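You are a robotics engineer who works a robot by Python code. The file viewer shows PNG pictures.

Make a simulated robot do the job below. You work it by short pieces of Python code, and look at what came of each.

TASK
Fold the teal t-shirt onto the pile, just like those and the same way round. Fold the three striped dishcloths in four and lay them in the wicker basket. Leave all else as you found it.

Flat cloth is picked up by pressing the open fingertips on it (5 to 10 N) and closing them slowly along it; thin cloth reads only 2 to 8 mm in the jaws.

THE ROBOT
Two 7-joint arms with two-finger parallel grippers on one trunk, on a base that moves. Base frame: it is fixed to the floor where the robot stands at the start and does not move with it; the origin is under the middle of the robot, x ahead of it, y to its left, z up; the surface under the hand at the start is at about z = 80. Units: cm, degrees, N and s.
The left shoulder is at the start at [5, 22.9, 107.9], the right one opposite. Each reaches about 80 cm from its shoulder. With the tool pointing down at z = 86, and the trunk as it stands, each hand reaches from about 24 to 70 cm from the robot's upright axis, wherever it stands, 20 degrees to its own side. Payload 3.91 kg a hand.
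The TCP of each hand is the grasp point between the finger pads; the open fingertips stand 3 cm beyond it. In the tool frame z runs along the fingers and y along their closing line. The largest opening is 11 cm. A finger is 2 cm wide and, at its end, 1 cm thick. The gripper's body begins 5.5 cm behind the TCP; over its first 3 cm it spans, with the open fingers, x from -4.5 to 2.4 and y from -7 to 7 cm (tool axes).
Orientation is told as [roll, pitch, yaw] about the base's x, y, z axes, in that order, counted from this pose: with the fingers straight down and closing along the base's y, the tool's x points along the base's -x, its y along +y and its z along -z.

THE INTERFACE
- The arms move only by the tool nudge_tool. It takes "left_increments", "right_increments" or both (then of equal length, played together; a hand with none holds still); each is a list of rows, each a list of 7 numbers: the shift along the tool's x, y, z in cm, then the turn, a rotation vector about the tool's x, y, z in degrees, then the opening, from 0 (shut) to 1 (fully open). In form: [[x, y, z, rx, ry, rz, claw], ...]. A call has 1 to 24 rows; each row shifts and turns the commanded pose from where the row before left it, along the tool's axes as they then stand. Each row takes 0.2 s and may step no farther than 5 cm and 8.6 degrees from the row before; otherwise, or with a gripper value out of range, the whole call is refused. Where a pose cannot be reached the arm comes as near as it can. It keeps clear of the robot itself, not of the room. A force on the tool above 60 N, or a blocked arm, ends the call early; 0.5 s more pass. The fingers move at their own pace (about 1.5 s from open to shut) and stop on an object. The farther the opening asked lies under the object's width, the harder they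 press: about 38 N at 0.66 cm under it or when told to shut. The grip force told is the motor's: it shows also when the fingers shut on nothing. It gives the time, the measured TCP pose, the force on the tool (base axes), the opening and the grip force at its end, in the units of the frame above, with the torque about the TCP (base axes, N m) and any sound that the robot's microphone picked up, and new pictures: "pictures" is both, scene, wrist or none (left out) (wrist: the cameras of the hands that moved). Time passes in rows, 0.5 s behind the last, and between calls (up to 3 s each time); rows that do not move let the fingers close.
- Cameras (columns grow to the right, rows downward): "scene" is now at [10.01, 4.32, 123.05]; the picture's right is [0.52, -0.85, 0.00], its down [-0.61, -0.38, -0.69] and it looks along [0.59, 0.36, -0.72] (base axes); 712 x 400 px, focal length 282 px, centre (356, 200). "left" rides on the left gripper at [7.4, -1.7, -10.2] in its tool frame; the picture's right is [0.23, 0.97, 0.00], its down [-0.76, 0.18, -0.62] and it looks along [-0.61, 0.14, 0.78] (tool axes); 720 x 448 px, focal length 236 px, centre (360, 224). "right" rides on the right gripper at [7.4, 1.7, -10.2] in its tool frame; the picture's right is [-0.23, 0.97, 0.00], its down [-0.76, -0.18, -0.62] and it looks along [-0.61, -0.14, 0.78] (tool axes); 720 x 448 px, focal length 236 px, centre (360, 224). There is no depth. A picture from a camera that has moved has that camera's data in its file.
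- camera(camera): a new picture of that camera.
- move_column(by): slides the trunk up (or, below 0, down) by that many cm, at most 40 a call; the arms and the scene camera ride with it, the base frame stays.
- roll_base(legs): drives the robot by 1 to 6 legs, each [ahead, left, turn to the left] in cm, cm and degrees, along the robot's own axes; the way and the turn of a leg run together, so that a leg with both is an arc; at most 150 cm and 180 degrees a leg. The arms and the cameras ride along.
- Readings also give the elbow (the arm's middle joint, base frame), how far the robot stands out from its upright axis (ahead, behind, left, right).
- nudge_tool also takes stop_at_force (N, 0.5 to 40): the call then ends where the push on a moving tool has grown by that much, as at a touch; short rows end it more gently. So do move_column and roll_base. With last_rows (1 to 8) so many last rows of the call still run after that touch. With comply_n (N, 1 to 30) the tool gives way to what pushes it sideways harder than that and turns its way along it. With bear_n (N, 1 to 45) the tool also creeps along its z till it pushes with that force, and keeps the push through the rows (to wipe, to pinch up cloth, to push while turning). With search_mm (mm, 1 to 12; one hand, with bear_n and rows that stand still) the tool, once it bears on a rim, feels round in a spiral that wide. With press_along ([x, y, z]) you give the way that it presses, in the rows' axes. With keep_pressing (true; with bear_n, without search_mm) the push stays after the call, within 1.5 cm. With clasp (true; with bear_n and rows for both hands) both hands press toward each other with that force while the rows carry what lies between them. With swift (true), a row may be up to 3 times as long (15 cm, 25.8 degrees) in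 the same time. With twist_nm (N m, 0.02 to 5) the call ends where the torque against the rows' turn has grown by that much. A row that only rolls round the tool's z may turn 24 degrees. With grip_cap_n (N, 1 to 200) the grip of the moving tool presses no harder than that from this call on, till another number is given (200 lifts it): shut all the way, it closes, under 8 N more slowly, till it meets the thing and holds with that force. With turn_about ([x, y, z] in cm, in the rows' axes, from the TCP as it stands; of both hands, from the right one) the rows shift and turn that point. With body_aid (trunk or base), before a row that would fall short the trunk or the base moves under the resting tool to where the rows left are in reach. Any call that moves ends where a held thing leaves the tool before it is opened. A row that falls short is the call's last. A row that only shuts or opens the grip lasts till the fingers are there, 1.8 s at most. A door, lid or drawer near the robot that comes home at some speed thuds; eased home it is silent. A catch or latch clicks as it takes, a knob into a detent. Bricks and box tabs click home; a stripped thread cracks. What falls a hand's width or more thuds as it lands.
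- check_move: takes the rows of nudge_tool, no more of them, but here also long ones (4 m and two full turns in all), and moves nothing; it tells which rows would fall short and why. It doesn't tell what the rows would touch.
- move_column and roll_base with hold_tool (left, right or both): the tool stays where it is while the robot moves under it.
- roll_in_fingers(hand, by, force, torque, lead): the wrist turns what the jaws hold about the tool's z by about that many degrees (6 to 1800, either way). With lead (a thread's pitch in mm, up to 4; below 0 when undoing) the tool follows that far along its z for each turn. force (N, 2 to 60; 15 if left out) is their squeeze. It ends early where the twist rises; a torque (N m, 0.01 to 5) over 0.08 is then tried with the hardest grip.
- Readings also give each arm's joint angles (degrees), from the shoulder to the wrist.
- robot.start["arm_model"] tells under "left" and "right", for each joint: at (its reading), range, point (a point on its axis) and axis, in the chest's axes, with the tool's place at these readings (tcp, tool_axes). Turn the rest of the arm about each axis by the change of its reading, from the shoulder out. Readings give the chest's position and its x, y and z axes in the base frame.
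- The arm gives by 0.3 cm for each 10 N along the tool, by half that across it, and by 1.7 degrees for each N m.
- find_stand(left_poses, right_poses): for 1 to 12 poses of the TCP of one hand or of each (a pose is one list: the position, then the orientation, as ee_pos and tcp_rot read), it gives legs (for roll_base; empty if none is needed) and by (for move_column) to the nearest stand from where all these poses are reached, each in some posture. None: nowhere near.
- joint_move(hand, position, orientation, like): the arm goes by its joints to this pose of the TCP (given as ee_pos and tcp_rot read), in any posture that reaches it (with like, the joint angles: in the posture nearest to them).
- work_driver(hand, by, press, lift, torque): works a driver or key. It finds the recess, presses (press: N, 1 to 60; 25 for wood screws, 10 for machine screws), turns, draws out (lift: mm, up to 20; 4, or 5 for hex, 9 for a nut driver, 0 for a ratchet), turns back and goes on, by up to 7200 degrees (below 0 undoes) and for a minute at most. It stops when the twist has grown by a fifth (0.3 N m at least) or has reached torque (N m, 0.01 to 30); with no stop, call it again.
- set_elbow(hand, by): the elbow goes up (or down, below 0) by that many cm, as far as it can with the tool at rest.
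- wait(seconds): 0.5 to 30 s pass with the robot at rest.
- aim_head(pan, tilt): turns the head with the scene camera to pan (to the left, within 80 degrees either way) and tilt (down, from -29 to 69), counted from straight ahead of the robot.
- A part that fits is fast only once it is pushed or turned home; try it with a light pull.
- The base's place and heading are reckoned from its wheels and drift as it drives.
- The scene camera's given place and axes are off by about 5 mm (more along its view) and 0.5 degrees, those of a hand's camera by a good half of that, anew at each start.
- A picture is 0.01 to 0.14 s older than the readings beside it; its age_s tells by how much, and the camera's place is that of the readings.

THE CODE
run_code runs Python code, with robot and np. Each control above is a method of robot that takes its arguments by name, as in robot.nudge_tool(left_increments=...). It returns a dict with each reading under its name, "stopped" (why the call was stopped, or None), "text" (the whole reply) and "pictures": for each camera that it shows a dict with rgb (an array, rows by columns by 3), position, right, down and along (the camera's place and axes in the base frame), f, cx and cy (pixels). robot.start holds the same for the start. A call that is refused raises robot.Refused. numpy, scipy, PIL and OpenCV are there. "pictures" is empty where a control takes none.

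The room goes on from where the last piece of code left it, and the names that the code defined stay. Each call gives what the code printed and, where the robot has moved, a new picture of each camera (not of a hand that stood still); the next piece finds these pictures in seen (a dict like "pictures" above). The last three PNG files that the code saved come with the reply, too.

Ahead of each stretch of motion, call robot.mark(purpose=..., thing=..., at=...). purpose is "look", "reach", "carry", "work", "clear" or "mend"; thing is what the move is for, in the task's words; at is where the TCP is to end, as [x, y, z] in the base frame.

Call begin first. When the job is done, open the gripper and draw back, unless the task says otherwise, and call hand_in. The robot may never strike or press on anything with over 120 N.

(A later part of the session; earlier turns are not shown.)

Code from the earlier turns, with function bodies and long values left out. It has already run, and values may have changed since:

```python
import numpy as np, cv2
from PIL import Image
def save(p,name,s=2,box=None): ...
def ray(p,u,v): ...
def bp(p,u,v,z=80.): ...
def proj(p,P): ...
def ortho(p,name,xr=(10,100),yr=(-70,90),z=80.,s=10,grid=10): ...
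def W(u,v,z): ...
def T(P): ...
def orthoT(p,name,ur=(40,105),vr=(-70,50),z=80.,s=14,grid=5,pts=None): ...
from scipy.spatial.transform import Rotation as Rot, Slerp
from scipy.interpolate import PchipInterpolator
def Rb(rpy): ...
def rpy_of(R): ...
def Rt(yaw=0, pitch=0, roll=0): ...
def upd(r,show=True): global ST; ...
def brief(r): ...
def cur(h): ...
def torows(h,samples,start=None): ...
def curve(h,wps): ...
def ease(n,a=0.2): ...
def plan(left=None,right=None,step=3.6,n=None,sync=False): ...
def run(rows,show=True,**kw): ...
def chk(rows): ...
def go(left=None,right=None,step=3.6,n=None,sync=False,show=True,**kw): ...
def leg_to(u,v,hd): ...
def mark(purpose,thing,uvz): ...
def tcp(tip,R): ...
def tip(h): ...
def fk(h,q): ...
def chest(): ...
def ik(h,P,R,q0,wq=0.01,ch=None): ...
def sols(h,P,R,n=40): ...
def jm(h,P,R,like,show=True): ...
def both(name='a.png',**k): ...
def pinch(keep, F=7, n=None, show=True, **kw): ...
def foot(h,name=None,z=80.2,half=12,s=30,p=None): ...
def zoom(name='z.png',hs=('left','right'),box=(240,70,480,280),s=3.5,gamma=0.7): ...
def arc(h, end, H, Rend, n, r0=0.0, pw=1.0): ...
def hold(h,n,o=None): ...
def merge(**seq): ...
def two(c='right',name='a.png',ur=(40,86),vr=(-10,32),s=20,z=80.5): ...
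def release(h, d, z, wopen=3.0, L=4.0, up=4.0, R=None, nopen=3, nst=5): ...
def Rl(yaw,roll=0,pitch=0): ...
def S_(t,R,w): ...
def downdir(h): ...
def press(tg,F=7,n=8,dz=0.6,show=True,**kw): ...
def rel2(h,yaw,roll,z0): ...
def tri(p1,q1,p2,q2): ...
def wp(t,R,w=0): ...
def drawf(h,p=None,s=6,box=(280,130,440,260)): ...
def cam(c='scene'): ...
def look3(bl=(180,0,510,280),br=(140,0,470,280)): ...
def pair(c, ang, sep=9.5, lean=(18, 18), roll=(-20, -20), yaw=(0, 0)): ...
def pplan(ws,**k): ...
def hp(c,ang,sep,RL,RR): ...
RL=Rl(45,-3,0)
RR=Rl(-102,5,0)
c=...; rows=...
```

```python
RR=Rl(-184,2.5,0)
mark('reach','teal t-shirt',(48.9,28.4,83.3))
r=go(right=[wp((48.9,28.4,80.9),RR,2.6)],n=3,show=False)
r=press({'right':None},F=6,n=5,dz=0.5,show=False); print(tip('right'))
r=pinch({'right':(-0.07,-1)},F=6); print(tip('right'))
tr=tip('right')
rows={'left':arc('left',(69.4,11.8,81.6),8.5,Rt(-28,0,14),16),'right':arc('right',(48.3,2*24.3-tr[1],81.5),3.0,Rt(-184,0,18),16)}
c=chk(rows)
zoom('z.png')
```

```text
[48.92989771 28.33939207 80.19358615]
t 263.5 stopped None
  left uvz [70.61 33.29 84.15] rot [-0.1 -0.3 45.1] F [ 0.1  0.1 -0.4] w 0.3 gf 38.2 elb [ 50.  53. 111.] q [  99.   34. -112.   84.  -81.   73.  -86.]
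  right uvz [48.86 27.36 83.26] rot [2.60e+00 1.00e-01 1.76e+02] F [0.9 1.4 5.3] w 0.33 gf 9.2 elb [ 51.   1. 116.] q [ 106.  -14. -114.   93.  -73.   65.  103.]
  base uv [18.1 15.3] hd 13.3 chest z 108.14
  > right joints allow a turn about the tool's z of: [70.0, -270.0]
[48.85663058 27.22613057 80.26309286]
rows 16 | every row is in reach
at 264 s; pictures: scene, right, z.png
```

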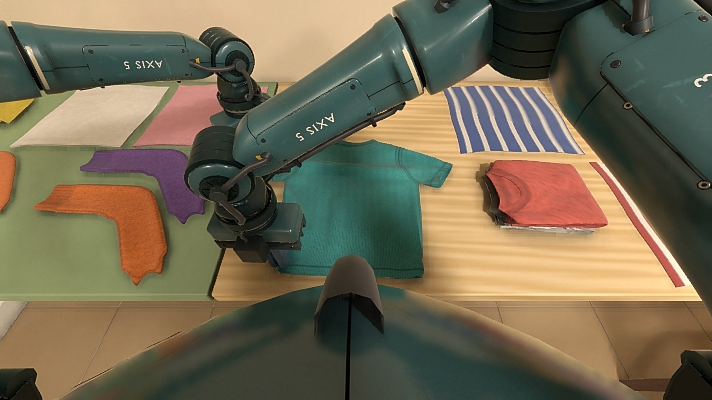

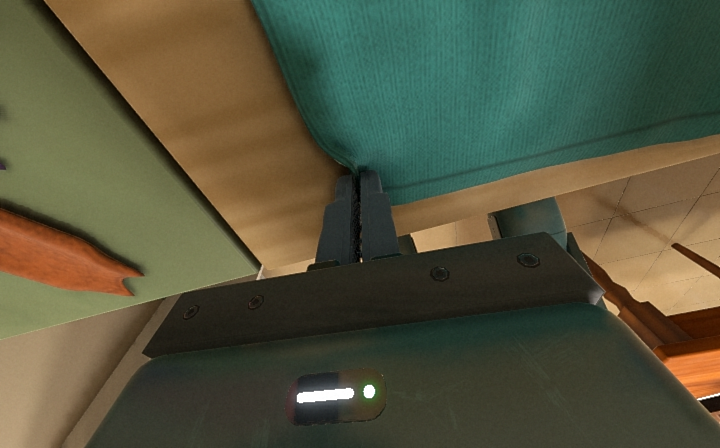

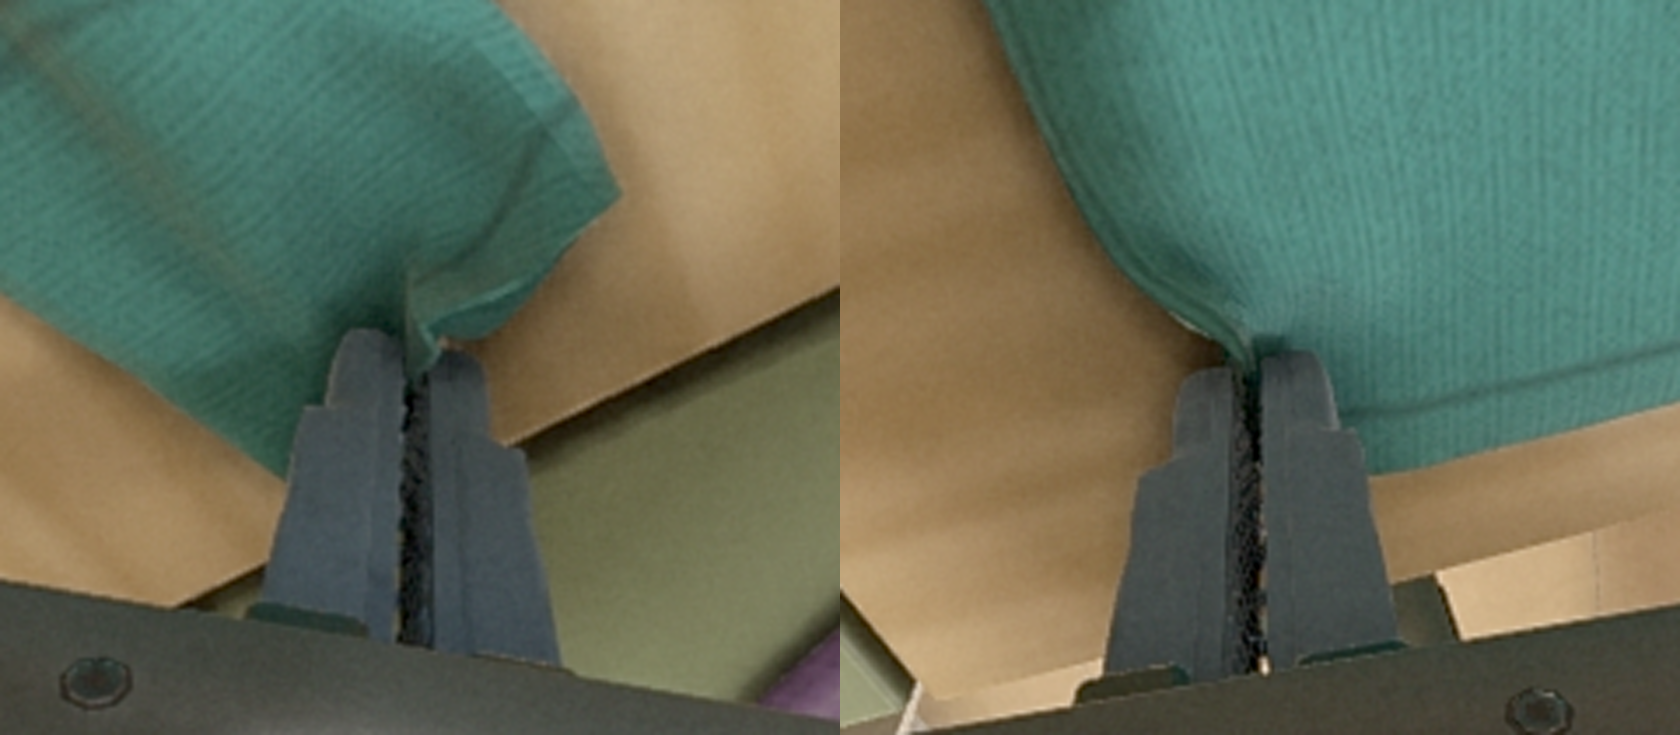

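```python
mark('work','teal t-shirt',(69.4,11.8,84.5)); r=run(rows); print(tip('left'),tip('right'))
ps,pl,pr=cam(),cam('left'),cam('right')
Image.fromarray(np.hstack([orthoT(p,None,ur=(43,83),vr=(2,30),s=18,z=81,grid=5) for p in(ps,pl,pr)])).save('o.png')
zoom('z.png',box=(200,0,520,240),s=2.4)
```

```text
t 267.1 stopped None
  left uvz [69.36 11.06 84.46] rot [ 12.5   6.7 -27.1] F [ 0.3  0.  -0.1] w 0.3 gf 37.6 elb [ 53.  31. 109.] q [  94.   -9. -109.   53.  -82.   89. -146.]
  right uvz [48.34 20.38 84.12] rot [-18.2  -1.5 176.2] F [ 0.1  0.3 -0.1] w 0.33 gf 9.1 elb [ 52. -12. 116.] q [ 107.   10. -117.  119.  -92.   44.  110.]
  base uv [18.1 15.3] hd 13.3 chest z 108.22
  > left joints allow a turn about the tool's z of: [20.0, -330.0]
  > right joints allow a turn about the tool's z of: [60.0, -280.0]
[69.34737554 11.79354125 81.55111438] [48.32425455 21.32163344 81.27106044]
at 267 s; pictures: scene, right, left, o.png, z.png
```

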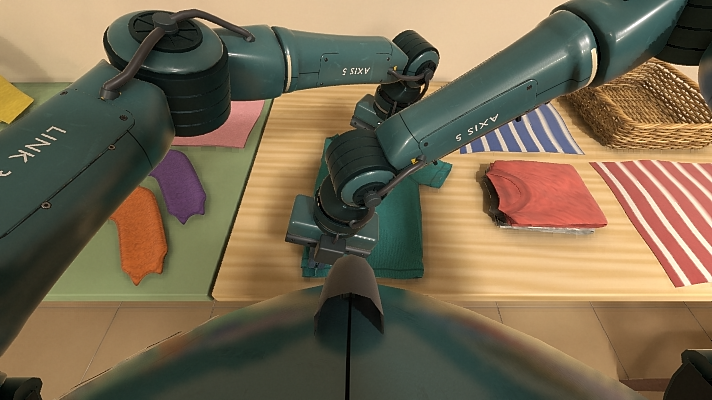

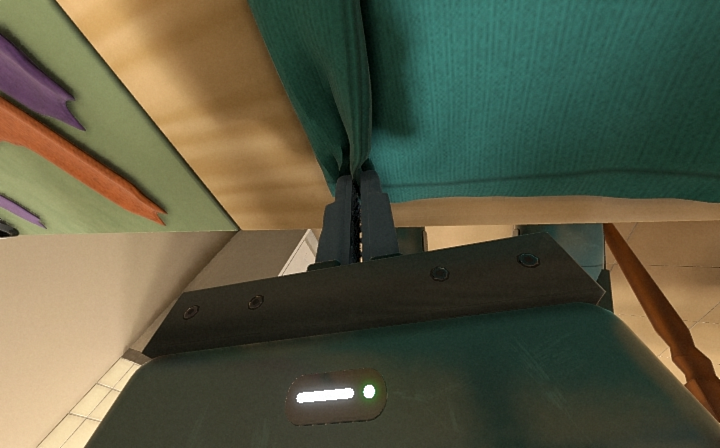

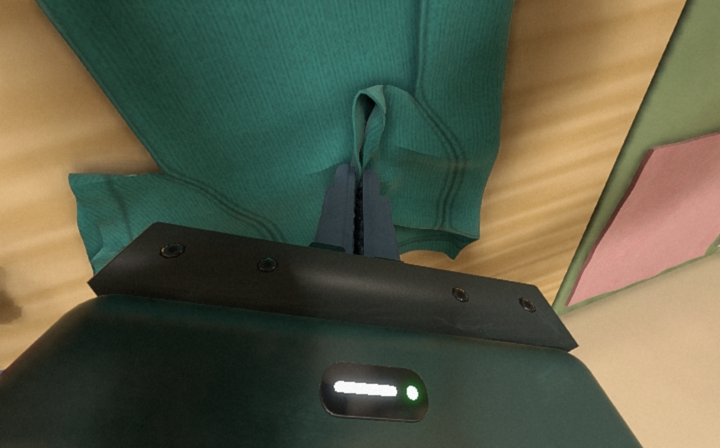

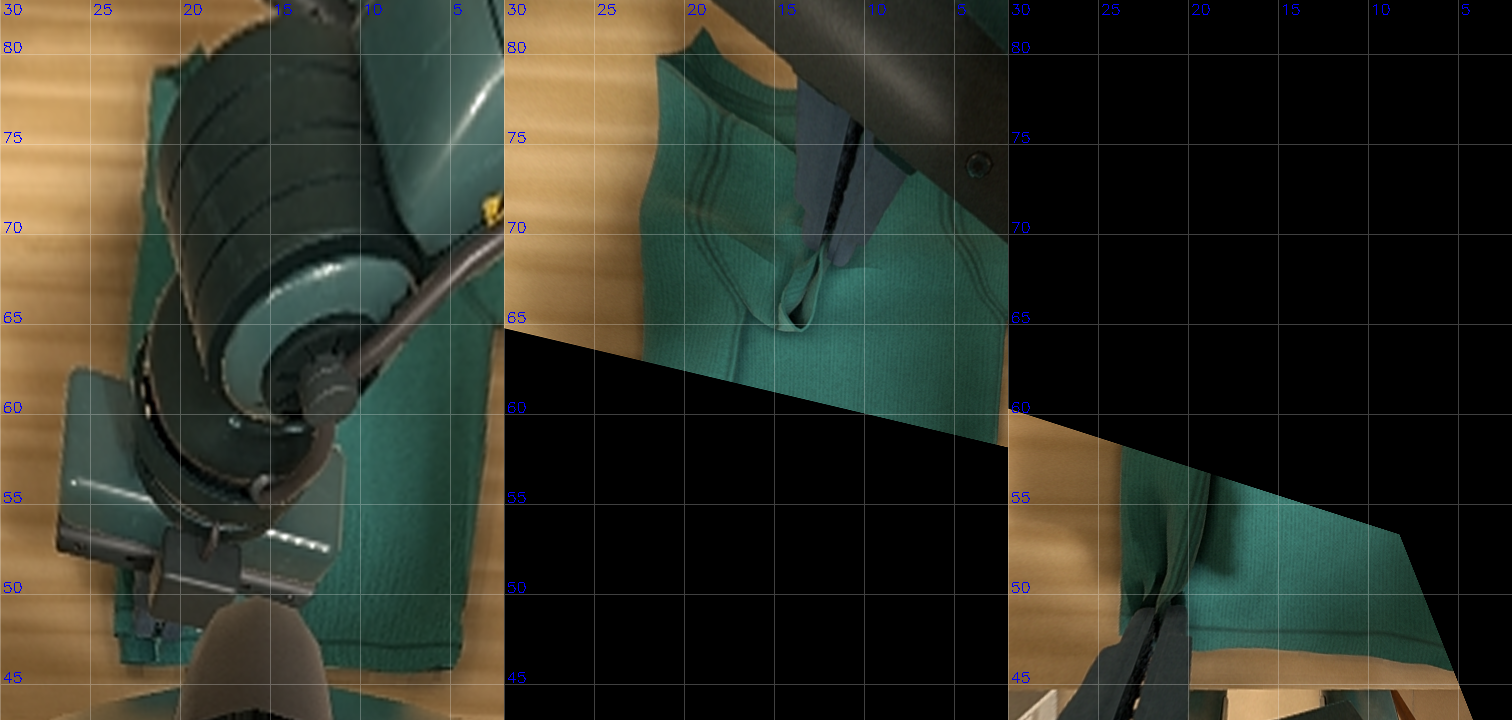

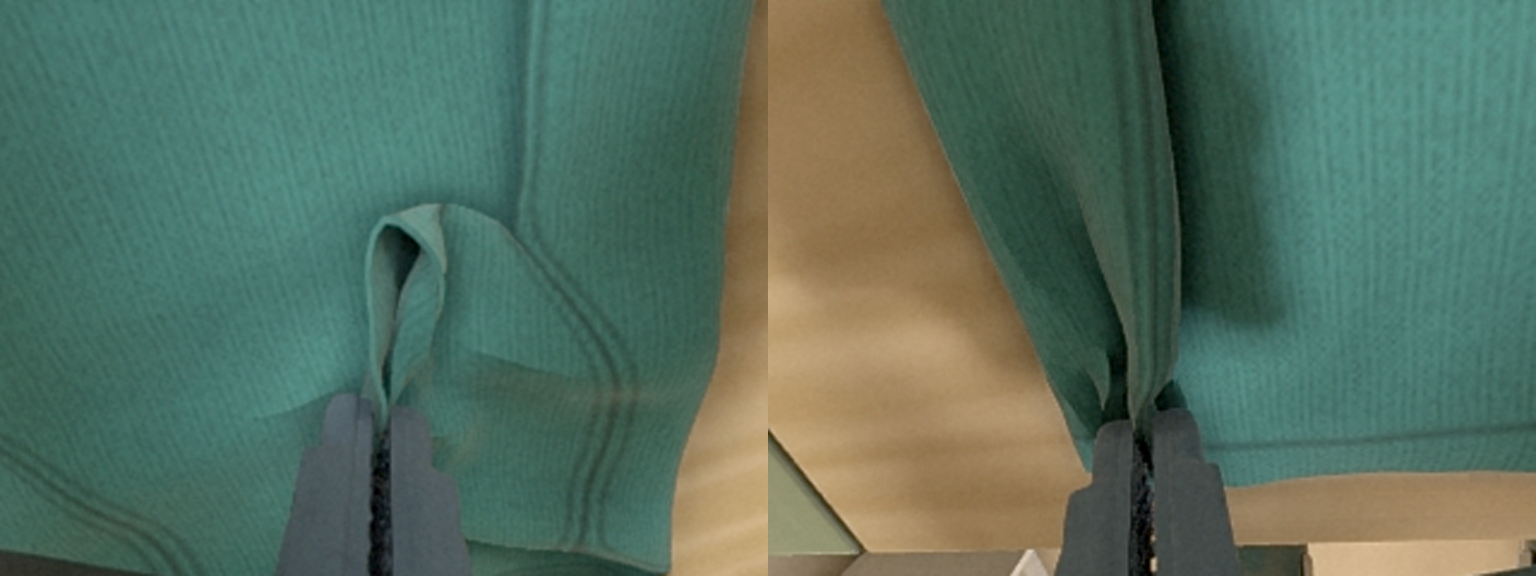

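```python
mark('clear','teal t-shirt',(68,7,88))
r=run(merge(left=release('left',(-0.3,-1),81.45,wopen=2.4,L=2.2,up=4,nst=3),right=release('right',(-0.05,-1),81.25,wopen=2.4,L=2.4,up=4,nst=3)),False)
rows=plan(left=[wp((68,10,89),Rt(-22,0,8),2.6),wp((63,13,90),Rt(-14,0,2),2.6),wp((53,8,88),Rt(-7,0,2),2.6),wp((48.2,5.3,84),Rl(-5,2.5,0),2.6)],
          right=[wp((48,5,89),Rt(-190,0,10),2.8),wp((54,-6,90),Rt(-200,0,4),2.8),wp((65,-5,88),Rl(-210,-2,0),2.8),wp((68.9,-3.4,84),Rl(-212,-3,0),2.8)],sync=True)
c=chk(rows)
if 'every row' in c['text']:
    mark('reach','teal t-shirt',(68.9,-3.4,87)); r=run(rows)
    ps=cam(); orthoT(ps,'o.png',ur=(42,86),vr=(-10,40),s=20,z=80.8); both('f.png',z=80.4,half=10,s=36)
```

```text
rows 14 | every row is in reach
t 272.5 stopped None
  left uvz [48.14  5.21 86.98] rot [ 2.3 -0.1 -5.2] F [0.4 0.2 0.2] w 2.66 gf 0.0 elb [ 53.  33. 115.] q [ 103.   -6. -104.  101.  -79.   75.  -81.]
  right uvz [68.9  -3.5  86.91] rot [-2.700e+00 -1.000e-01  1.483e+02] F [ 0.5 -0.1 -0.1] w 2.74 gf 0.1 elb [ 48. -24. 116.] q [ 110.   34. -124.   90.  -71.   66.   79.]
  base uv [18.1 15.3] hd 13.3 chest z 108.18
  > left joints allow a turn about the tool's z of: [90.0, -260.0]
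  > right joints allow a turn about the tool's z of: [100.0, -250.0]
at 273 s; pictures: scene, right, left, o.png, f.png
```

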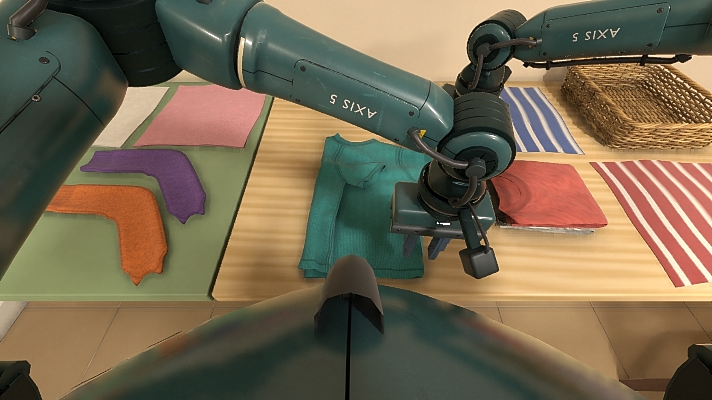

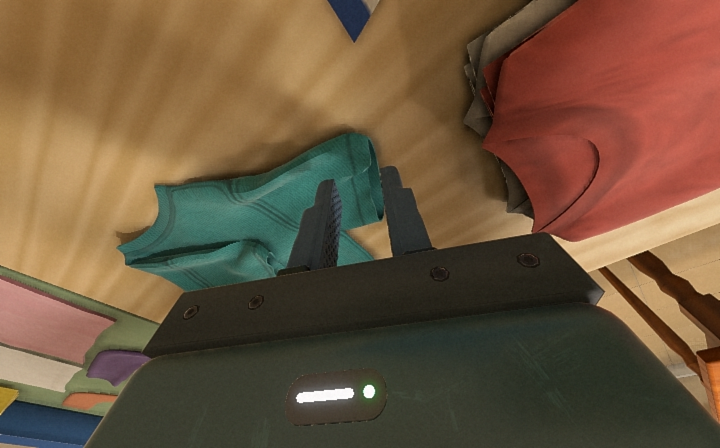

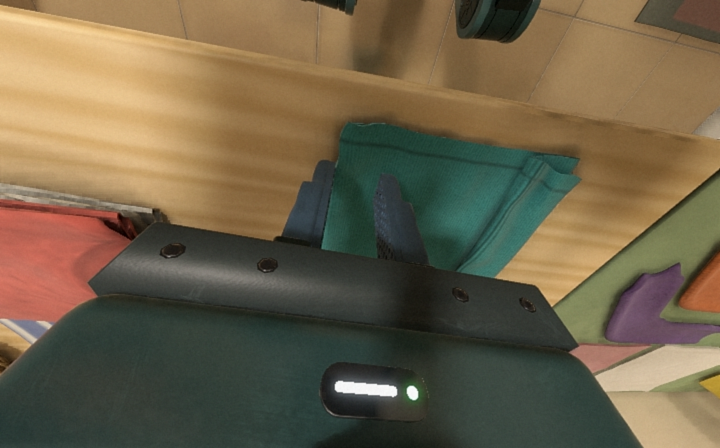

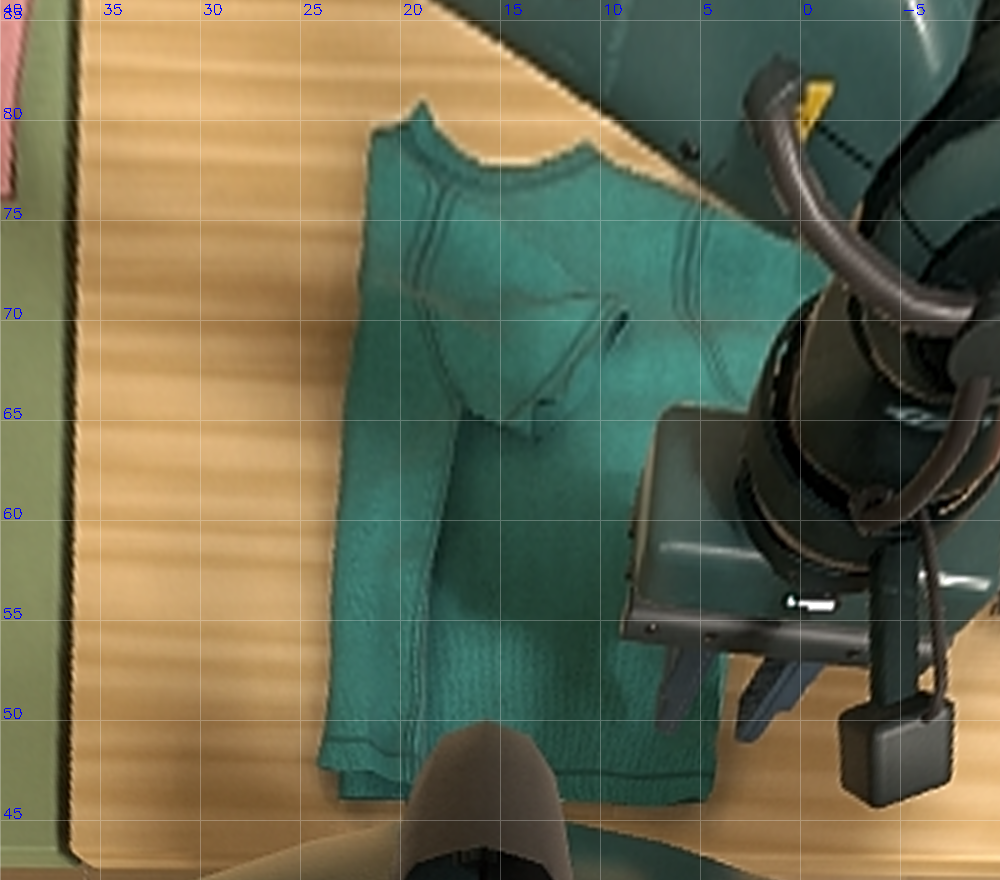

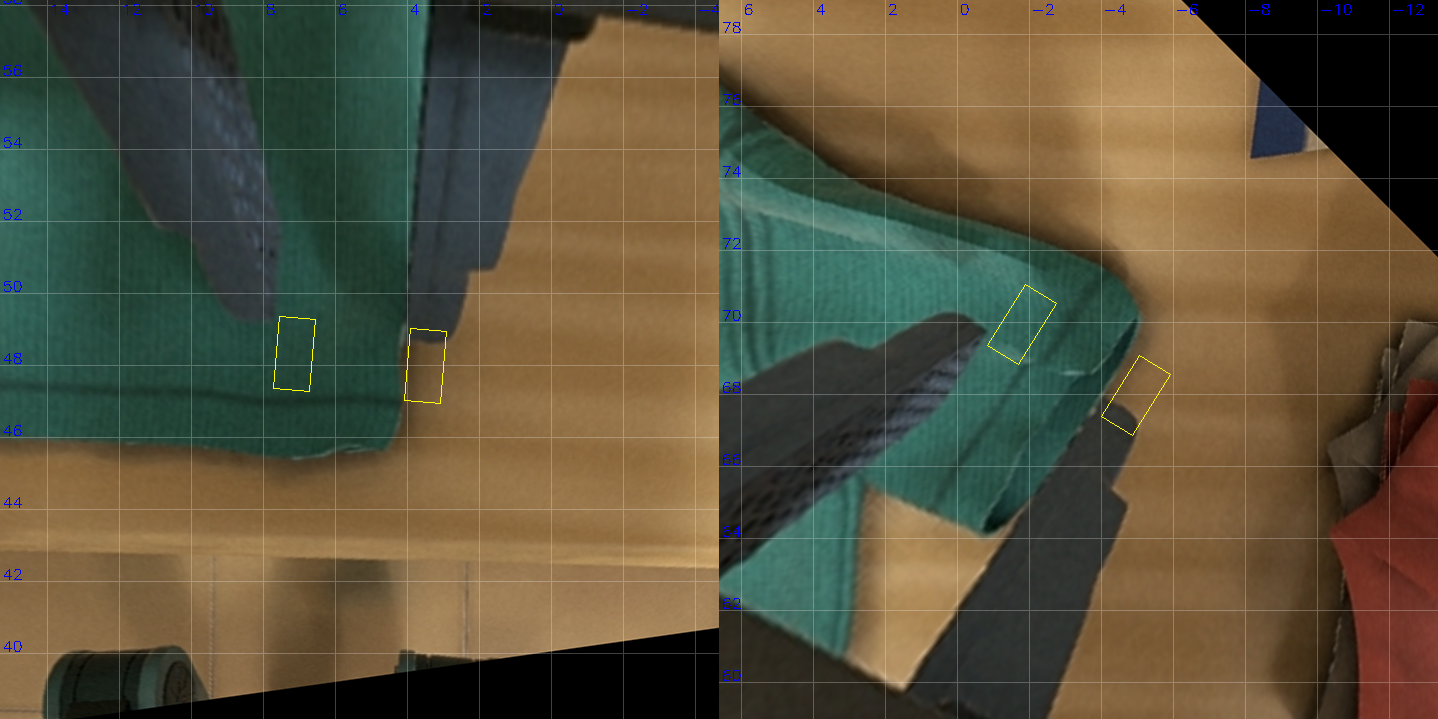

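```python
RL=Rl(-5,2.5,0); RR=Rl(-212,-3,0)
mark('reach','teal t-shirt',(68.9,-3.4,83.3))
r=go(left=[wp((47.5,5.05,80.9),RL,2.6)],right=[wp((68.9,-3.35,80.9),RR,2.8)],n=3,show=False)
r=press({'left':None,'right':None},F=6,n=5,dz=0.5,show=False); print(tip('left'),tip('right'))
r=pinch({'left':(0.09,1),'right':(0.53,0.85)},F=6); print(tip('left'),tip('right'))
tl=tip('left'); Rend=Rt(-5,0,-18); sl=Slerp([0,1],Rot.from_matrix(np.array([cur('left')[1],Rend])))
n=16; sm=[]
ks=np.array([0,0.12,0.3,0.5,0.75,1]); pts=np.array([tl,(tl[0]-0.1,tl[1]-0.8,81.2),(tl[0],tl[1]+0.0,82.8),(tl[0]+0.1,tl[1]+2.1,83.9),(tl[0]+0.2,10.5,83.3),(tl[0]+0.25,11.6,81.5)])
for s in ease(n,0.15): sm.append(S_(PchipInterpolator(ks,pts)(s),sl(np.clip(s,0,1)).as_matrix(),0))
rows={'left':torows('left',sm),'right':arc('right',(70.9,15.4,82.3),7.2,Rt(-145,0,-14),n)}
c=chk(rows); zoom('z.png')
```

```text
[47.47778004  5.08462191 80.07333038] [68.96848599 -3.27660392 80.22469596]
t 281.4 stopped None
  left uvz [47.49  6.03 83.11] rot [ 2.8  0.1 -4.8] F [ 0.7 -0.5  4.9] w 0.26 gf 15.7 elb [ 53.  33. 113.] q [ 100.   -6. -109.  102.  -83.   72.  -79.]
  right uvz [69.49 -2.45 83.26] rot [ -3.6   0.3 147.6] F [-0.2 -1.3  6.3] w 0.3 gf 13.1 elb [ 49. -23. 114.] q [ 106.   31. -125.   88.  -74.   61.   81.]
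  base uv [18.1 15.3] hd 13.3 chest z 108.18
  > left joints allow a turn about the tool's z of: [90.0, -260.0]
  > right joints allow a turn about the tool's z of: [100.0, -250.0]
[47.49657251  6.17684587 80.11358615] [69.60461922 -2.30351274 80.26596086]
rows 16 | every row is in reach
at 281 s; pictures: scene, right, left, z.png
```

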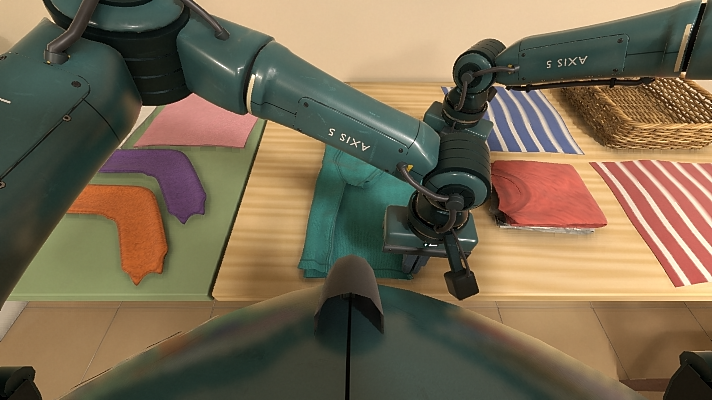

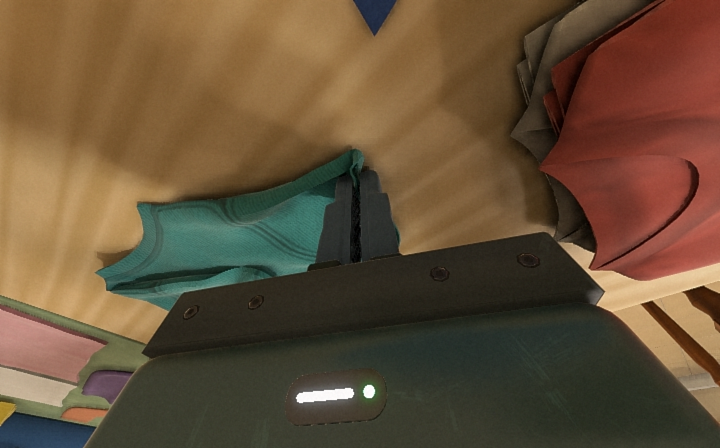

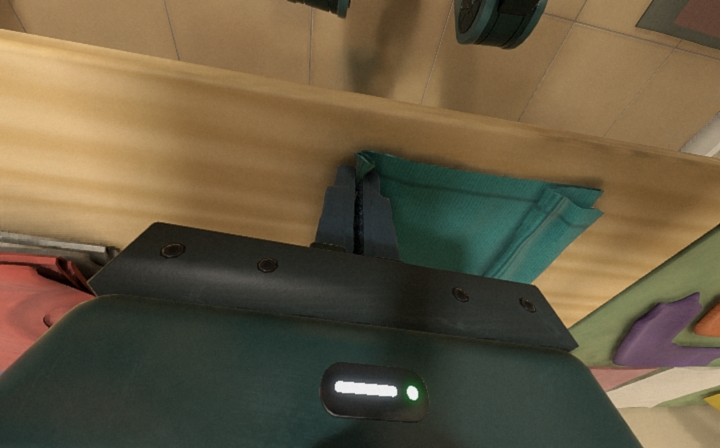

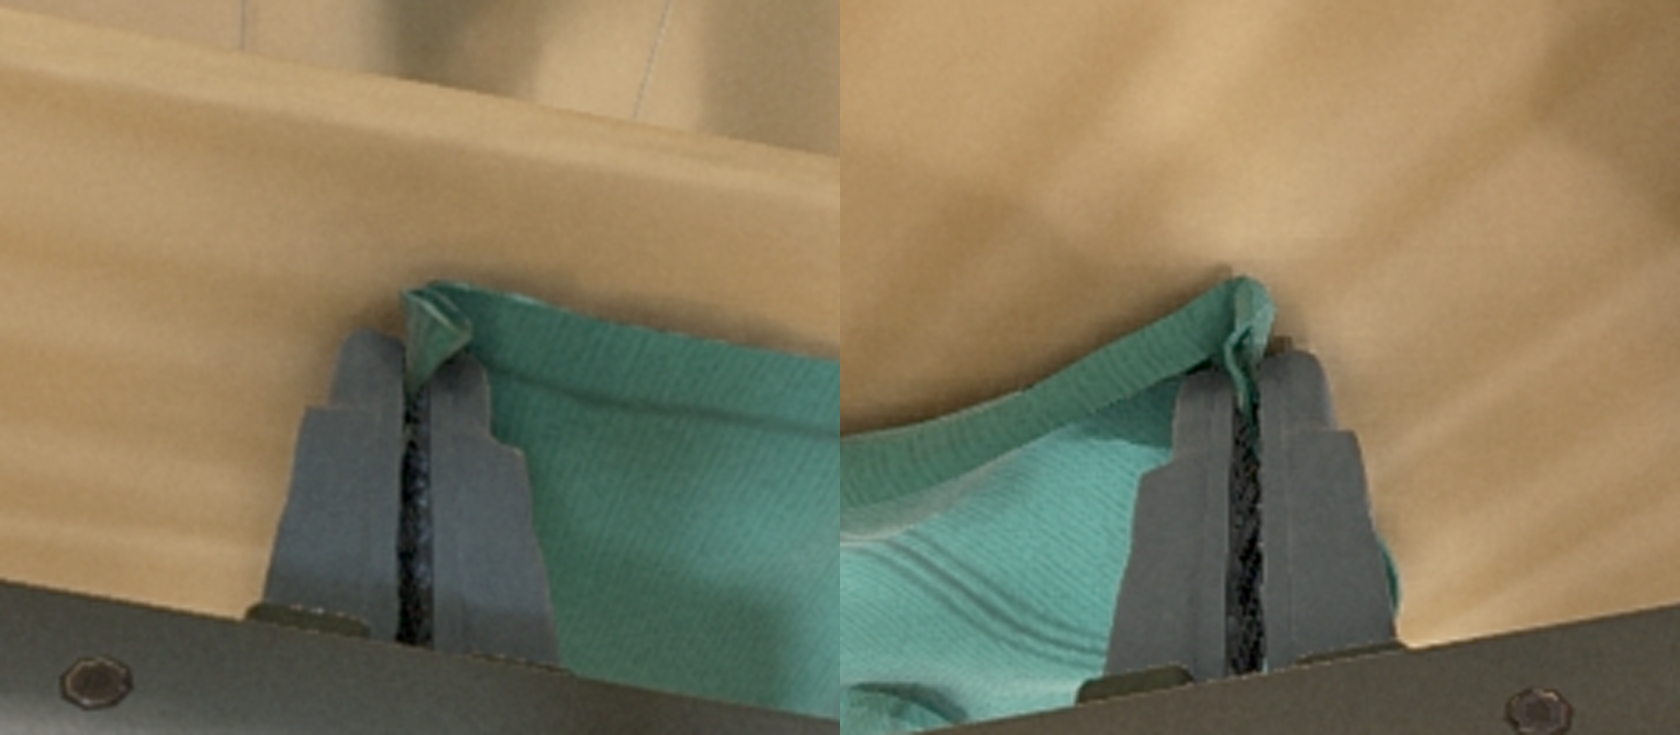

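```python
mark('work','teal t-shirt',(70.9,15.4,85.2)); r=run(rows); print(tip('left'),tip('right'))
ps,pl,pr=cam(),cam('left'),cam('right')
Image.fromarray(np.hstack([orthoT(p,None,ur=(43,83),vr=(2,30),s=18,z=81,grid=5) for p in(ps,pl,pr)])).save('o.png')
zoom('z.png',box=(200,0,520,240),s=2.4)
```

```text
t 285.0 stopped None
  left uvz [47.87 12.58 84.07] rot [-17.8  -1.5  -4.7] F [-0.1  0.   0.4] w 0.26 gf 16.1 elb [ 53.  47. 111.] q [  97.   20. -109.  124.  -99.   55.  -79.]
  right uvz [70.77 16.15 84.89] rot [  11.6   -8.4 -145.6] F [0.5 0.3 0.7] w 0.3 gf 13.0 elb [ 53.  -2. 111.] q [  98.   -8. -117.   54.  -74.   85.   22.]
  base uv [18.1 15.3] hd 13.3 chest z 108.18
  > left joints allow a turn about the tool's z of: [90.0, -260.0]
  > right joints allow a turn about the tool's z of: [160.0, -190.0]
[47.86553186 11.66379628 81.21459063] [70.75555782 15.4088594  81.98279992]
at 285 s; pictures: scene, right, left, o.png, z.png
```

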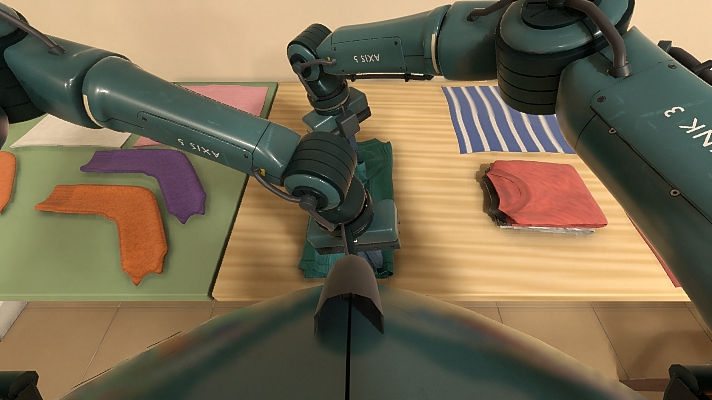

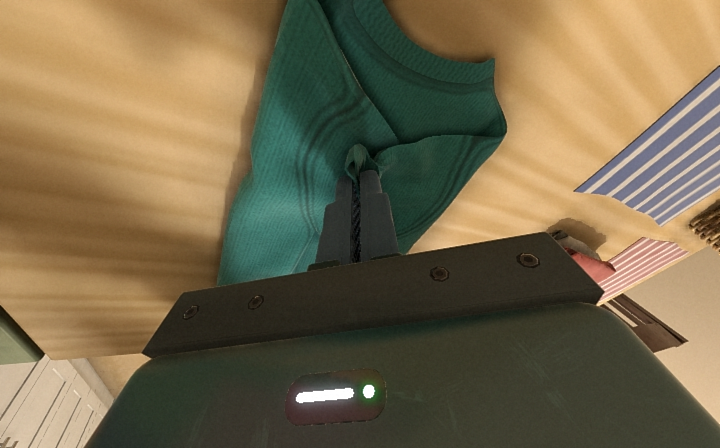

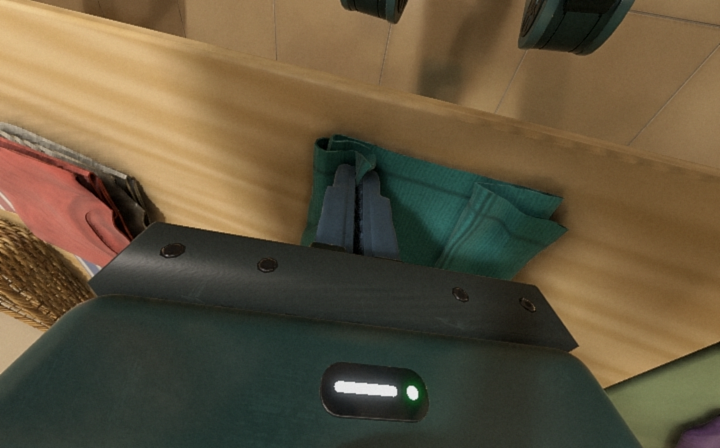

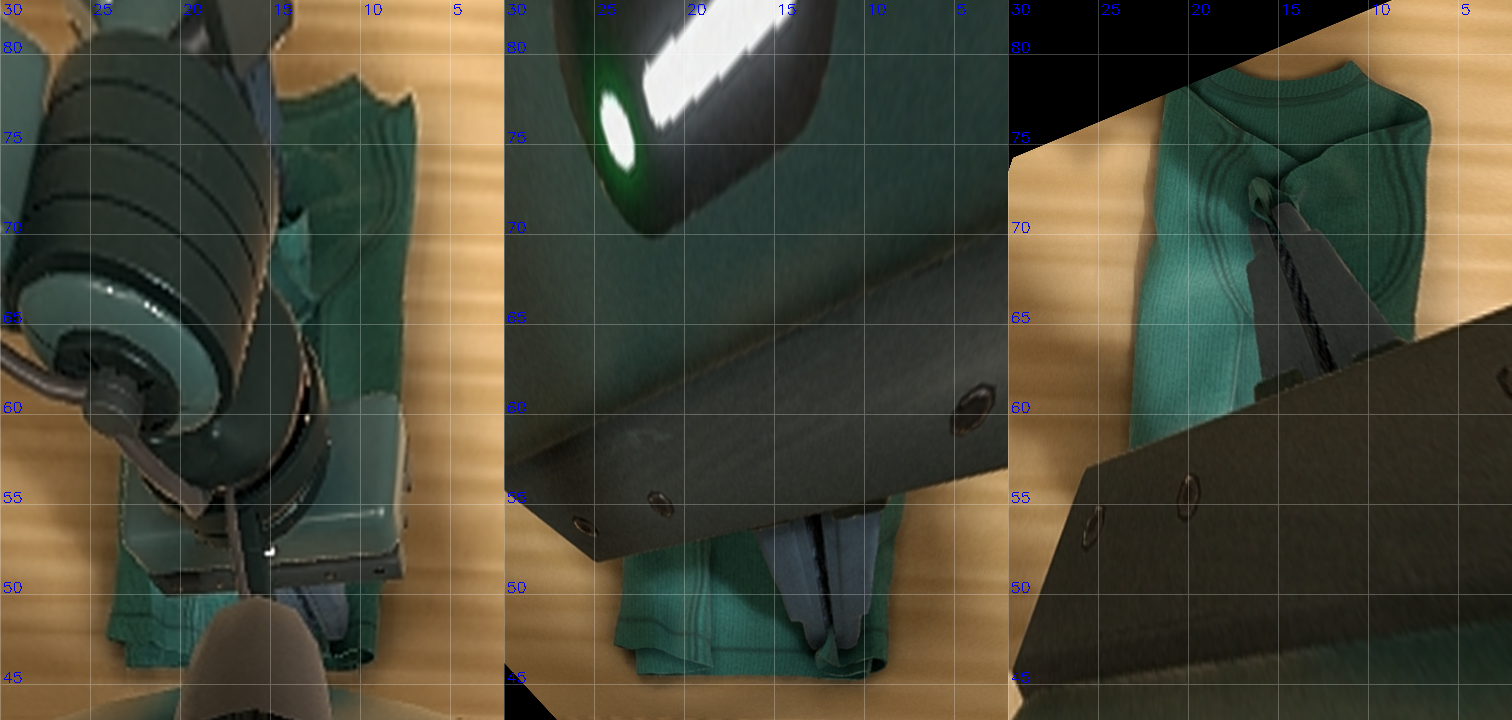

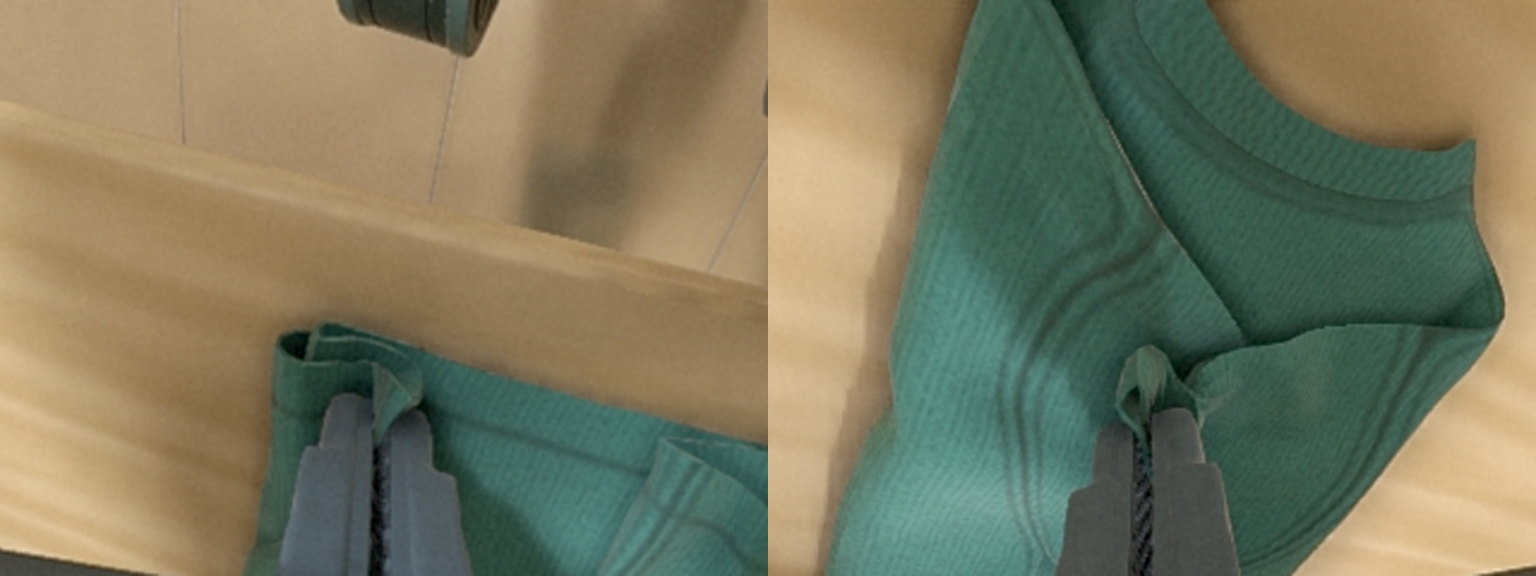

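```python
mark('clear','teal t-shirt',(69,20,89))
r=run(merge(left=release('left',(0.05,1),81.25,wopen=2.4,L=2.2,up=4,nst=3),right=release('right',(-0.3,1),81.9,wopen=2.4,L=2.0,up=4,nst=3)),False)
RL=Rt(90,-6,-33); RR=Rt(-90,-6,33)
rows=plan(left=[wp((48,21,88),Rt(20,0,-24),3),wp((47.5,22,87.5),Rt(55,-3,-30),3.2),wp((46.9,20.3,84),RL,3.2)],
          right=[wp((66,13,89),Rt(-128,0,4),3),wp((56,10,88),Rt(-108,-3,22),3.2),wp((46.9,12,84),RR,3.2)],sync=True)
c=chk(rows)
if 'every row' in c['text']:
    mark('reach','teal t-shirt',(46.9,21.9,86.5)); r=run(rows)
    ps=cam(); orthoT(ps,'o.png',ur=(42,86),vr=(-2,34),s=22,z=81); both('f.png',z=80.6,half=10,s=36)
```

```text
rows 18 | every row is in reach
t 291.3 stopped None
  left uvz [46.71 21.93 86.47] rot [-6.7 32.5 86.3] F [0.4 0.  0.8] w 3.11 gf 0.0 elb [ 44.  61. 109.] q [  94.   53. -110.  142. -109.   45.    2.]
  right uvz [46.65 10.37 86.45] rot [  7.3  33.  -86.3] F [ 0.1 -0.  -0.2] w 3.26 gf 0.1 elb [ 45. -29. 110.] q [  96.   46. -112.  141. -112.   44.    9.]
  base uv [18.1 15.3] hd 13.3 chest z 108.16
  > left joints allow a turn about the tool's z of: [200.0, -170.0]
  > right joints allow a turn about the tool's z of: [170.0, -230.0]
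at 291 s; pictures: scene, right, left, o.png, f.png
```

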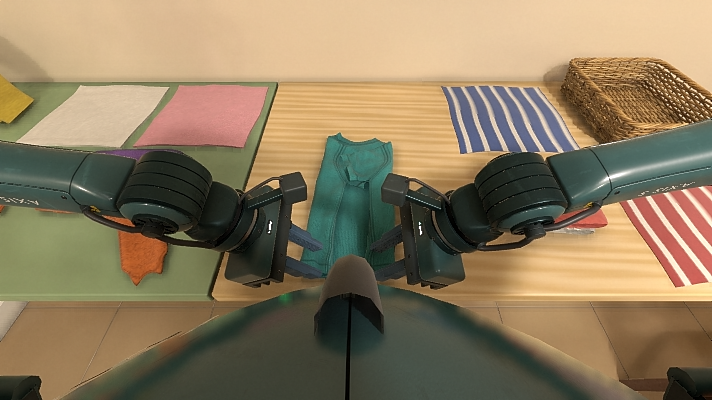

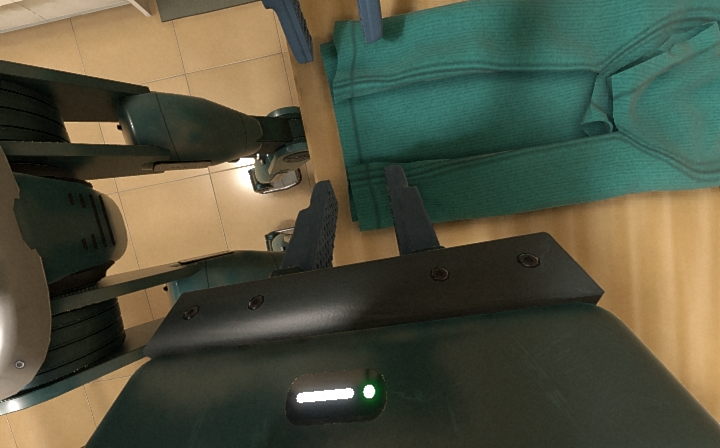

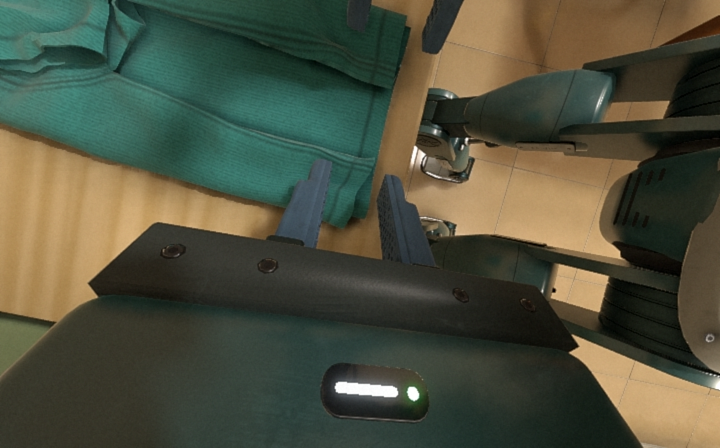

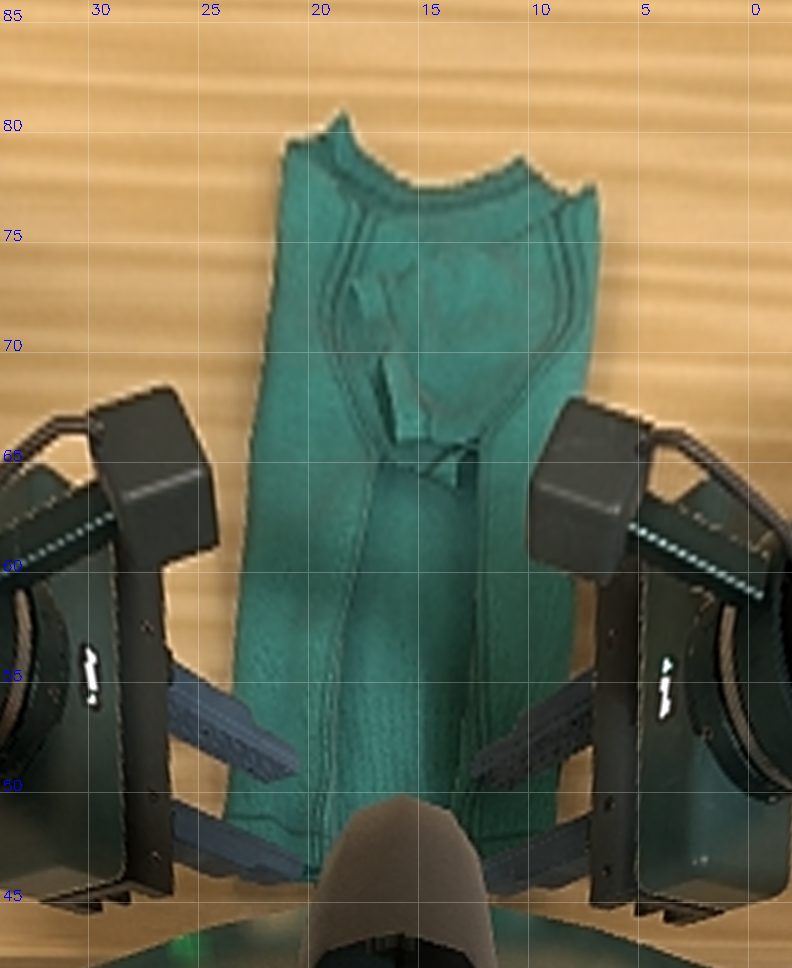

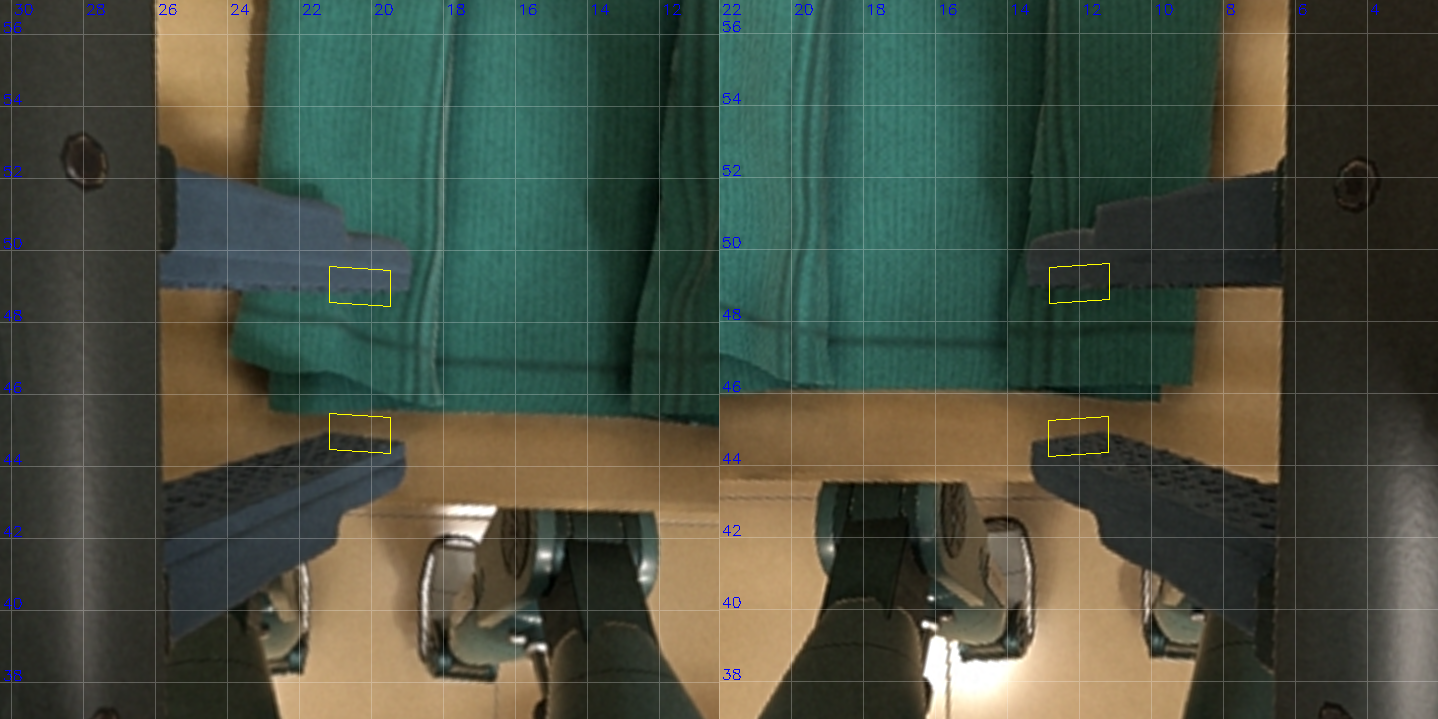

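```python
PA=[-0.545,0,0.839]
mark('reach','teal t-shirt',(46.7,21.8,83.3))
r=go(left=[wp((46.65,20.2,81.4),RL,3.2)],right=[wp((47.1,12.0,81.4),RR,3.2)],n=3,show=False)
r=press({'left':None,'right':None},F=6,n=6,dz=0.6,press_along=PA,show=False); print(tip('left'),tip('right'))
r=pinch({'left':(1,0),'right':(1,0)},F=6,press_along=PA); print(tip('left'),tip('right'))
zoom('z.png',box=(220,0,500,240),s=2.8)
tl,tr=tip('left'),tip('right')
rows={'left':arc('left',(74.6,tl[1]-1.55,82.9),10,Rt(87,13,-33),20),'right':arc('right',(74.2,tr[1]-1.55,82.9),10,Rt(-93,13,33),20)}
c=chk(rows)
```

```text
[46.65171685 20.2046212  81.11061488] [47.0673262  12.00491752 80.89537435]
t 296.4 stopped None
  left uvz [47.68 21.73 83.67] rot [-7.5 33.  85.9] F [-0.6  0.6  5.2] w 0.33 gf 38.2 elb [ 44.  61. 107.] q [  90.   52. -111.  139. -114.   43.    2.]
  right uvz [48.12 10.49 83.45] rot [  7.3  32.7 -85.6] F [-1.6 -0.8  6.7] w 0.37 gf 37.8 elb [ 46. -29. 108.] q [  92.   45. -114.  136. -114.   41.    5.]
  base uv [18.1 15.3] hd 13.3 chest z 108.14
  > left joints allow a turn about the tool's z of: [210.0, -180.0]
  > right joints allow a turn about the tool's z of: [180.0, -230.0]
[47.95807493 20.08603984 81.17551313] [48.37403014 12.12309204 80.9459304 ]
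rows 20 | every row is in reach
at 296 s; pictures: scene, right, left, z.png
```

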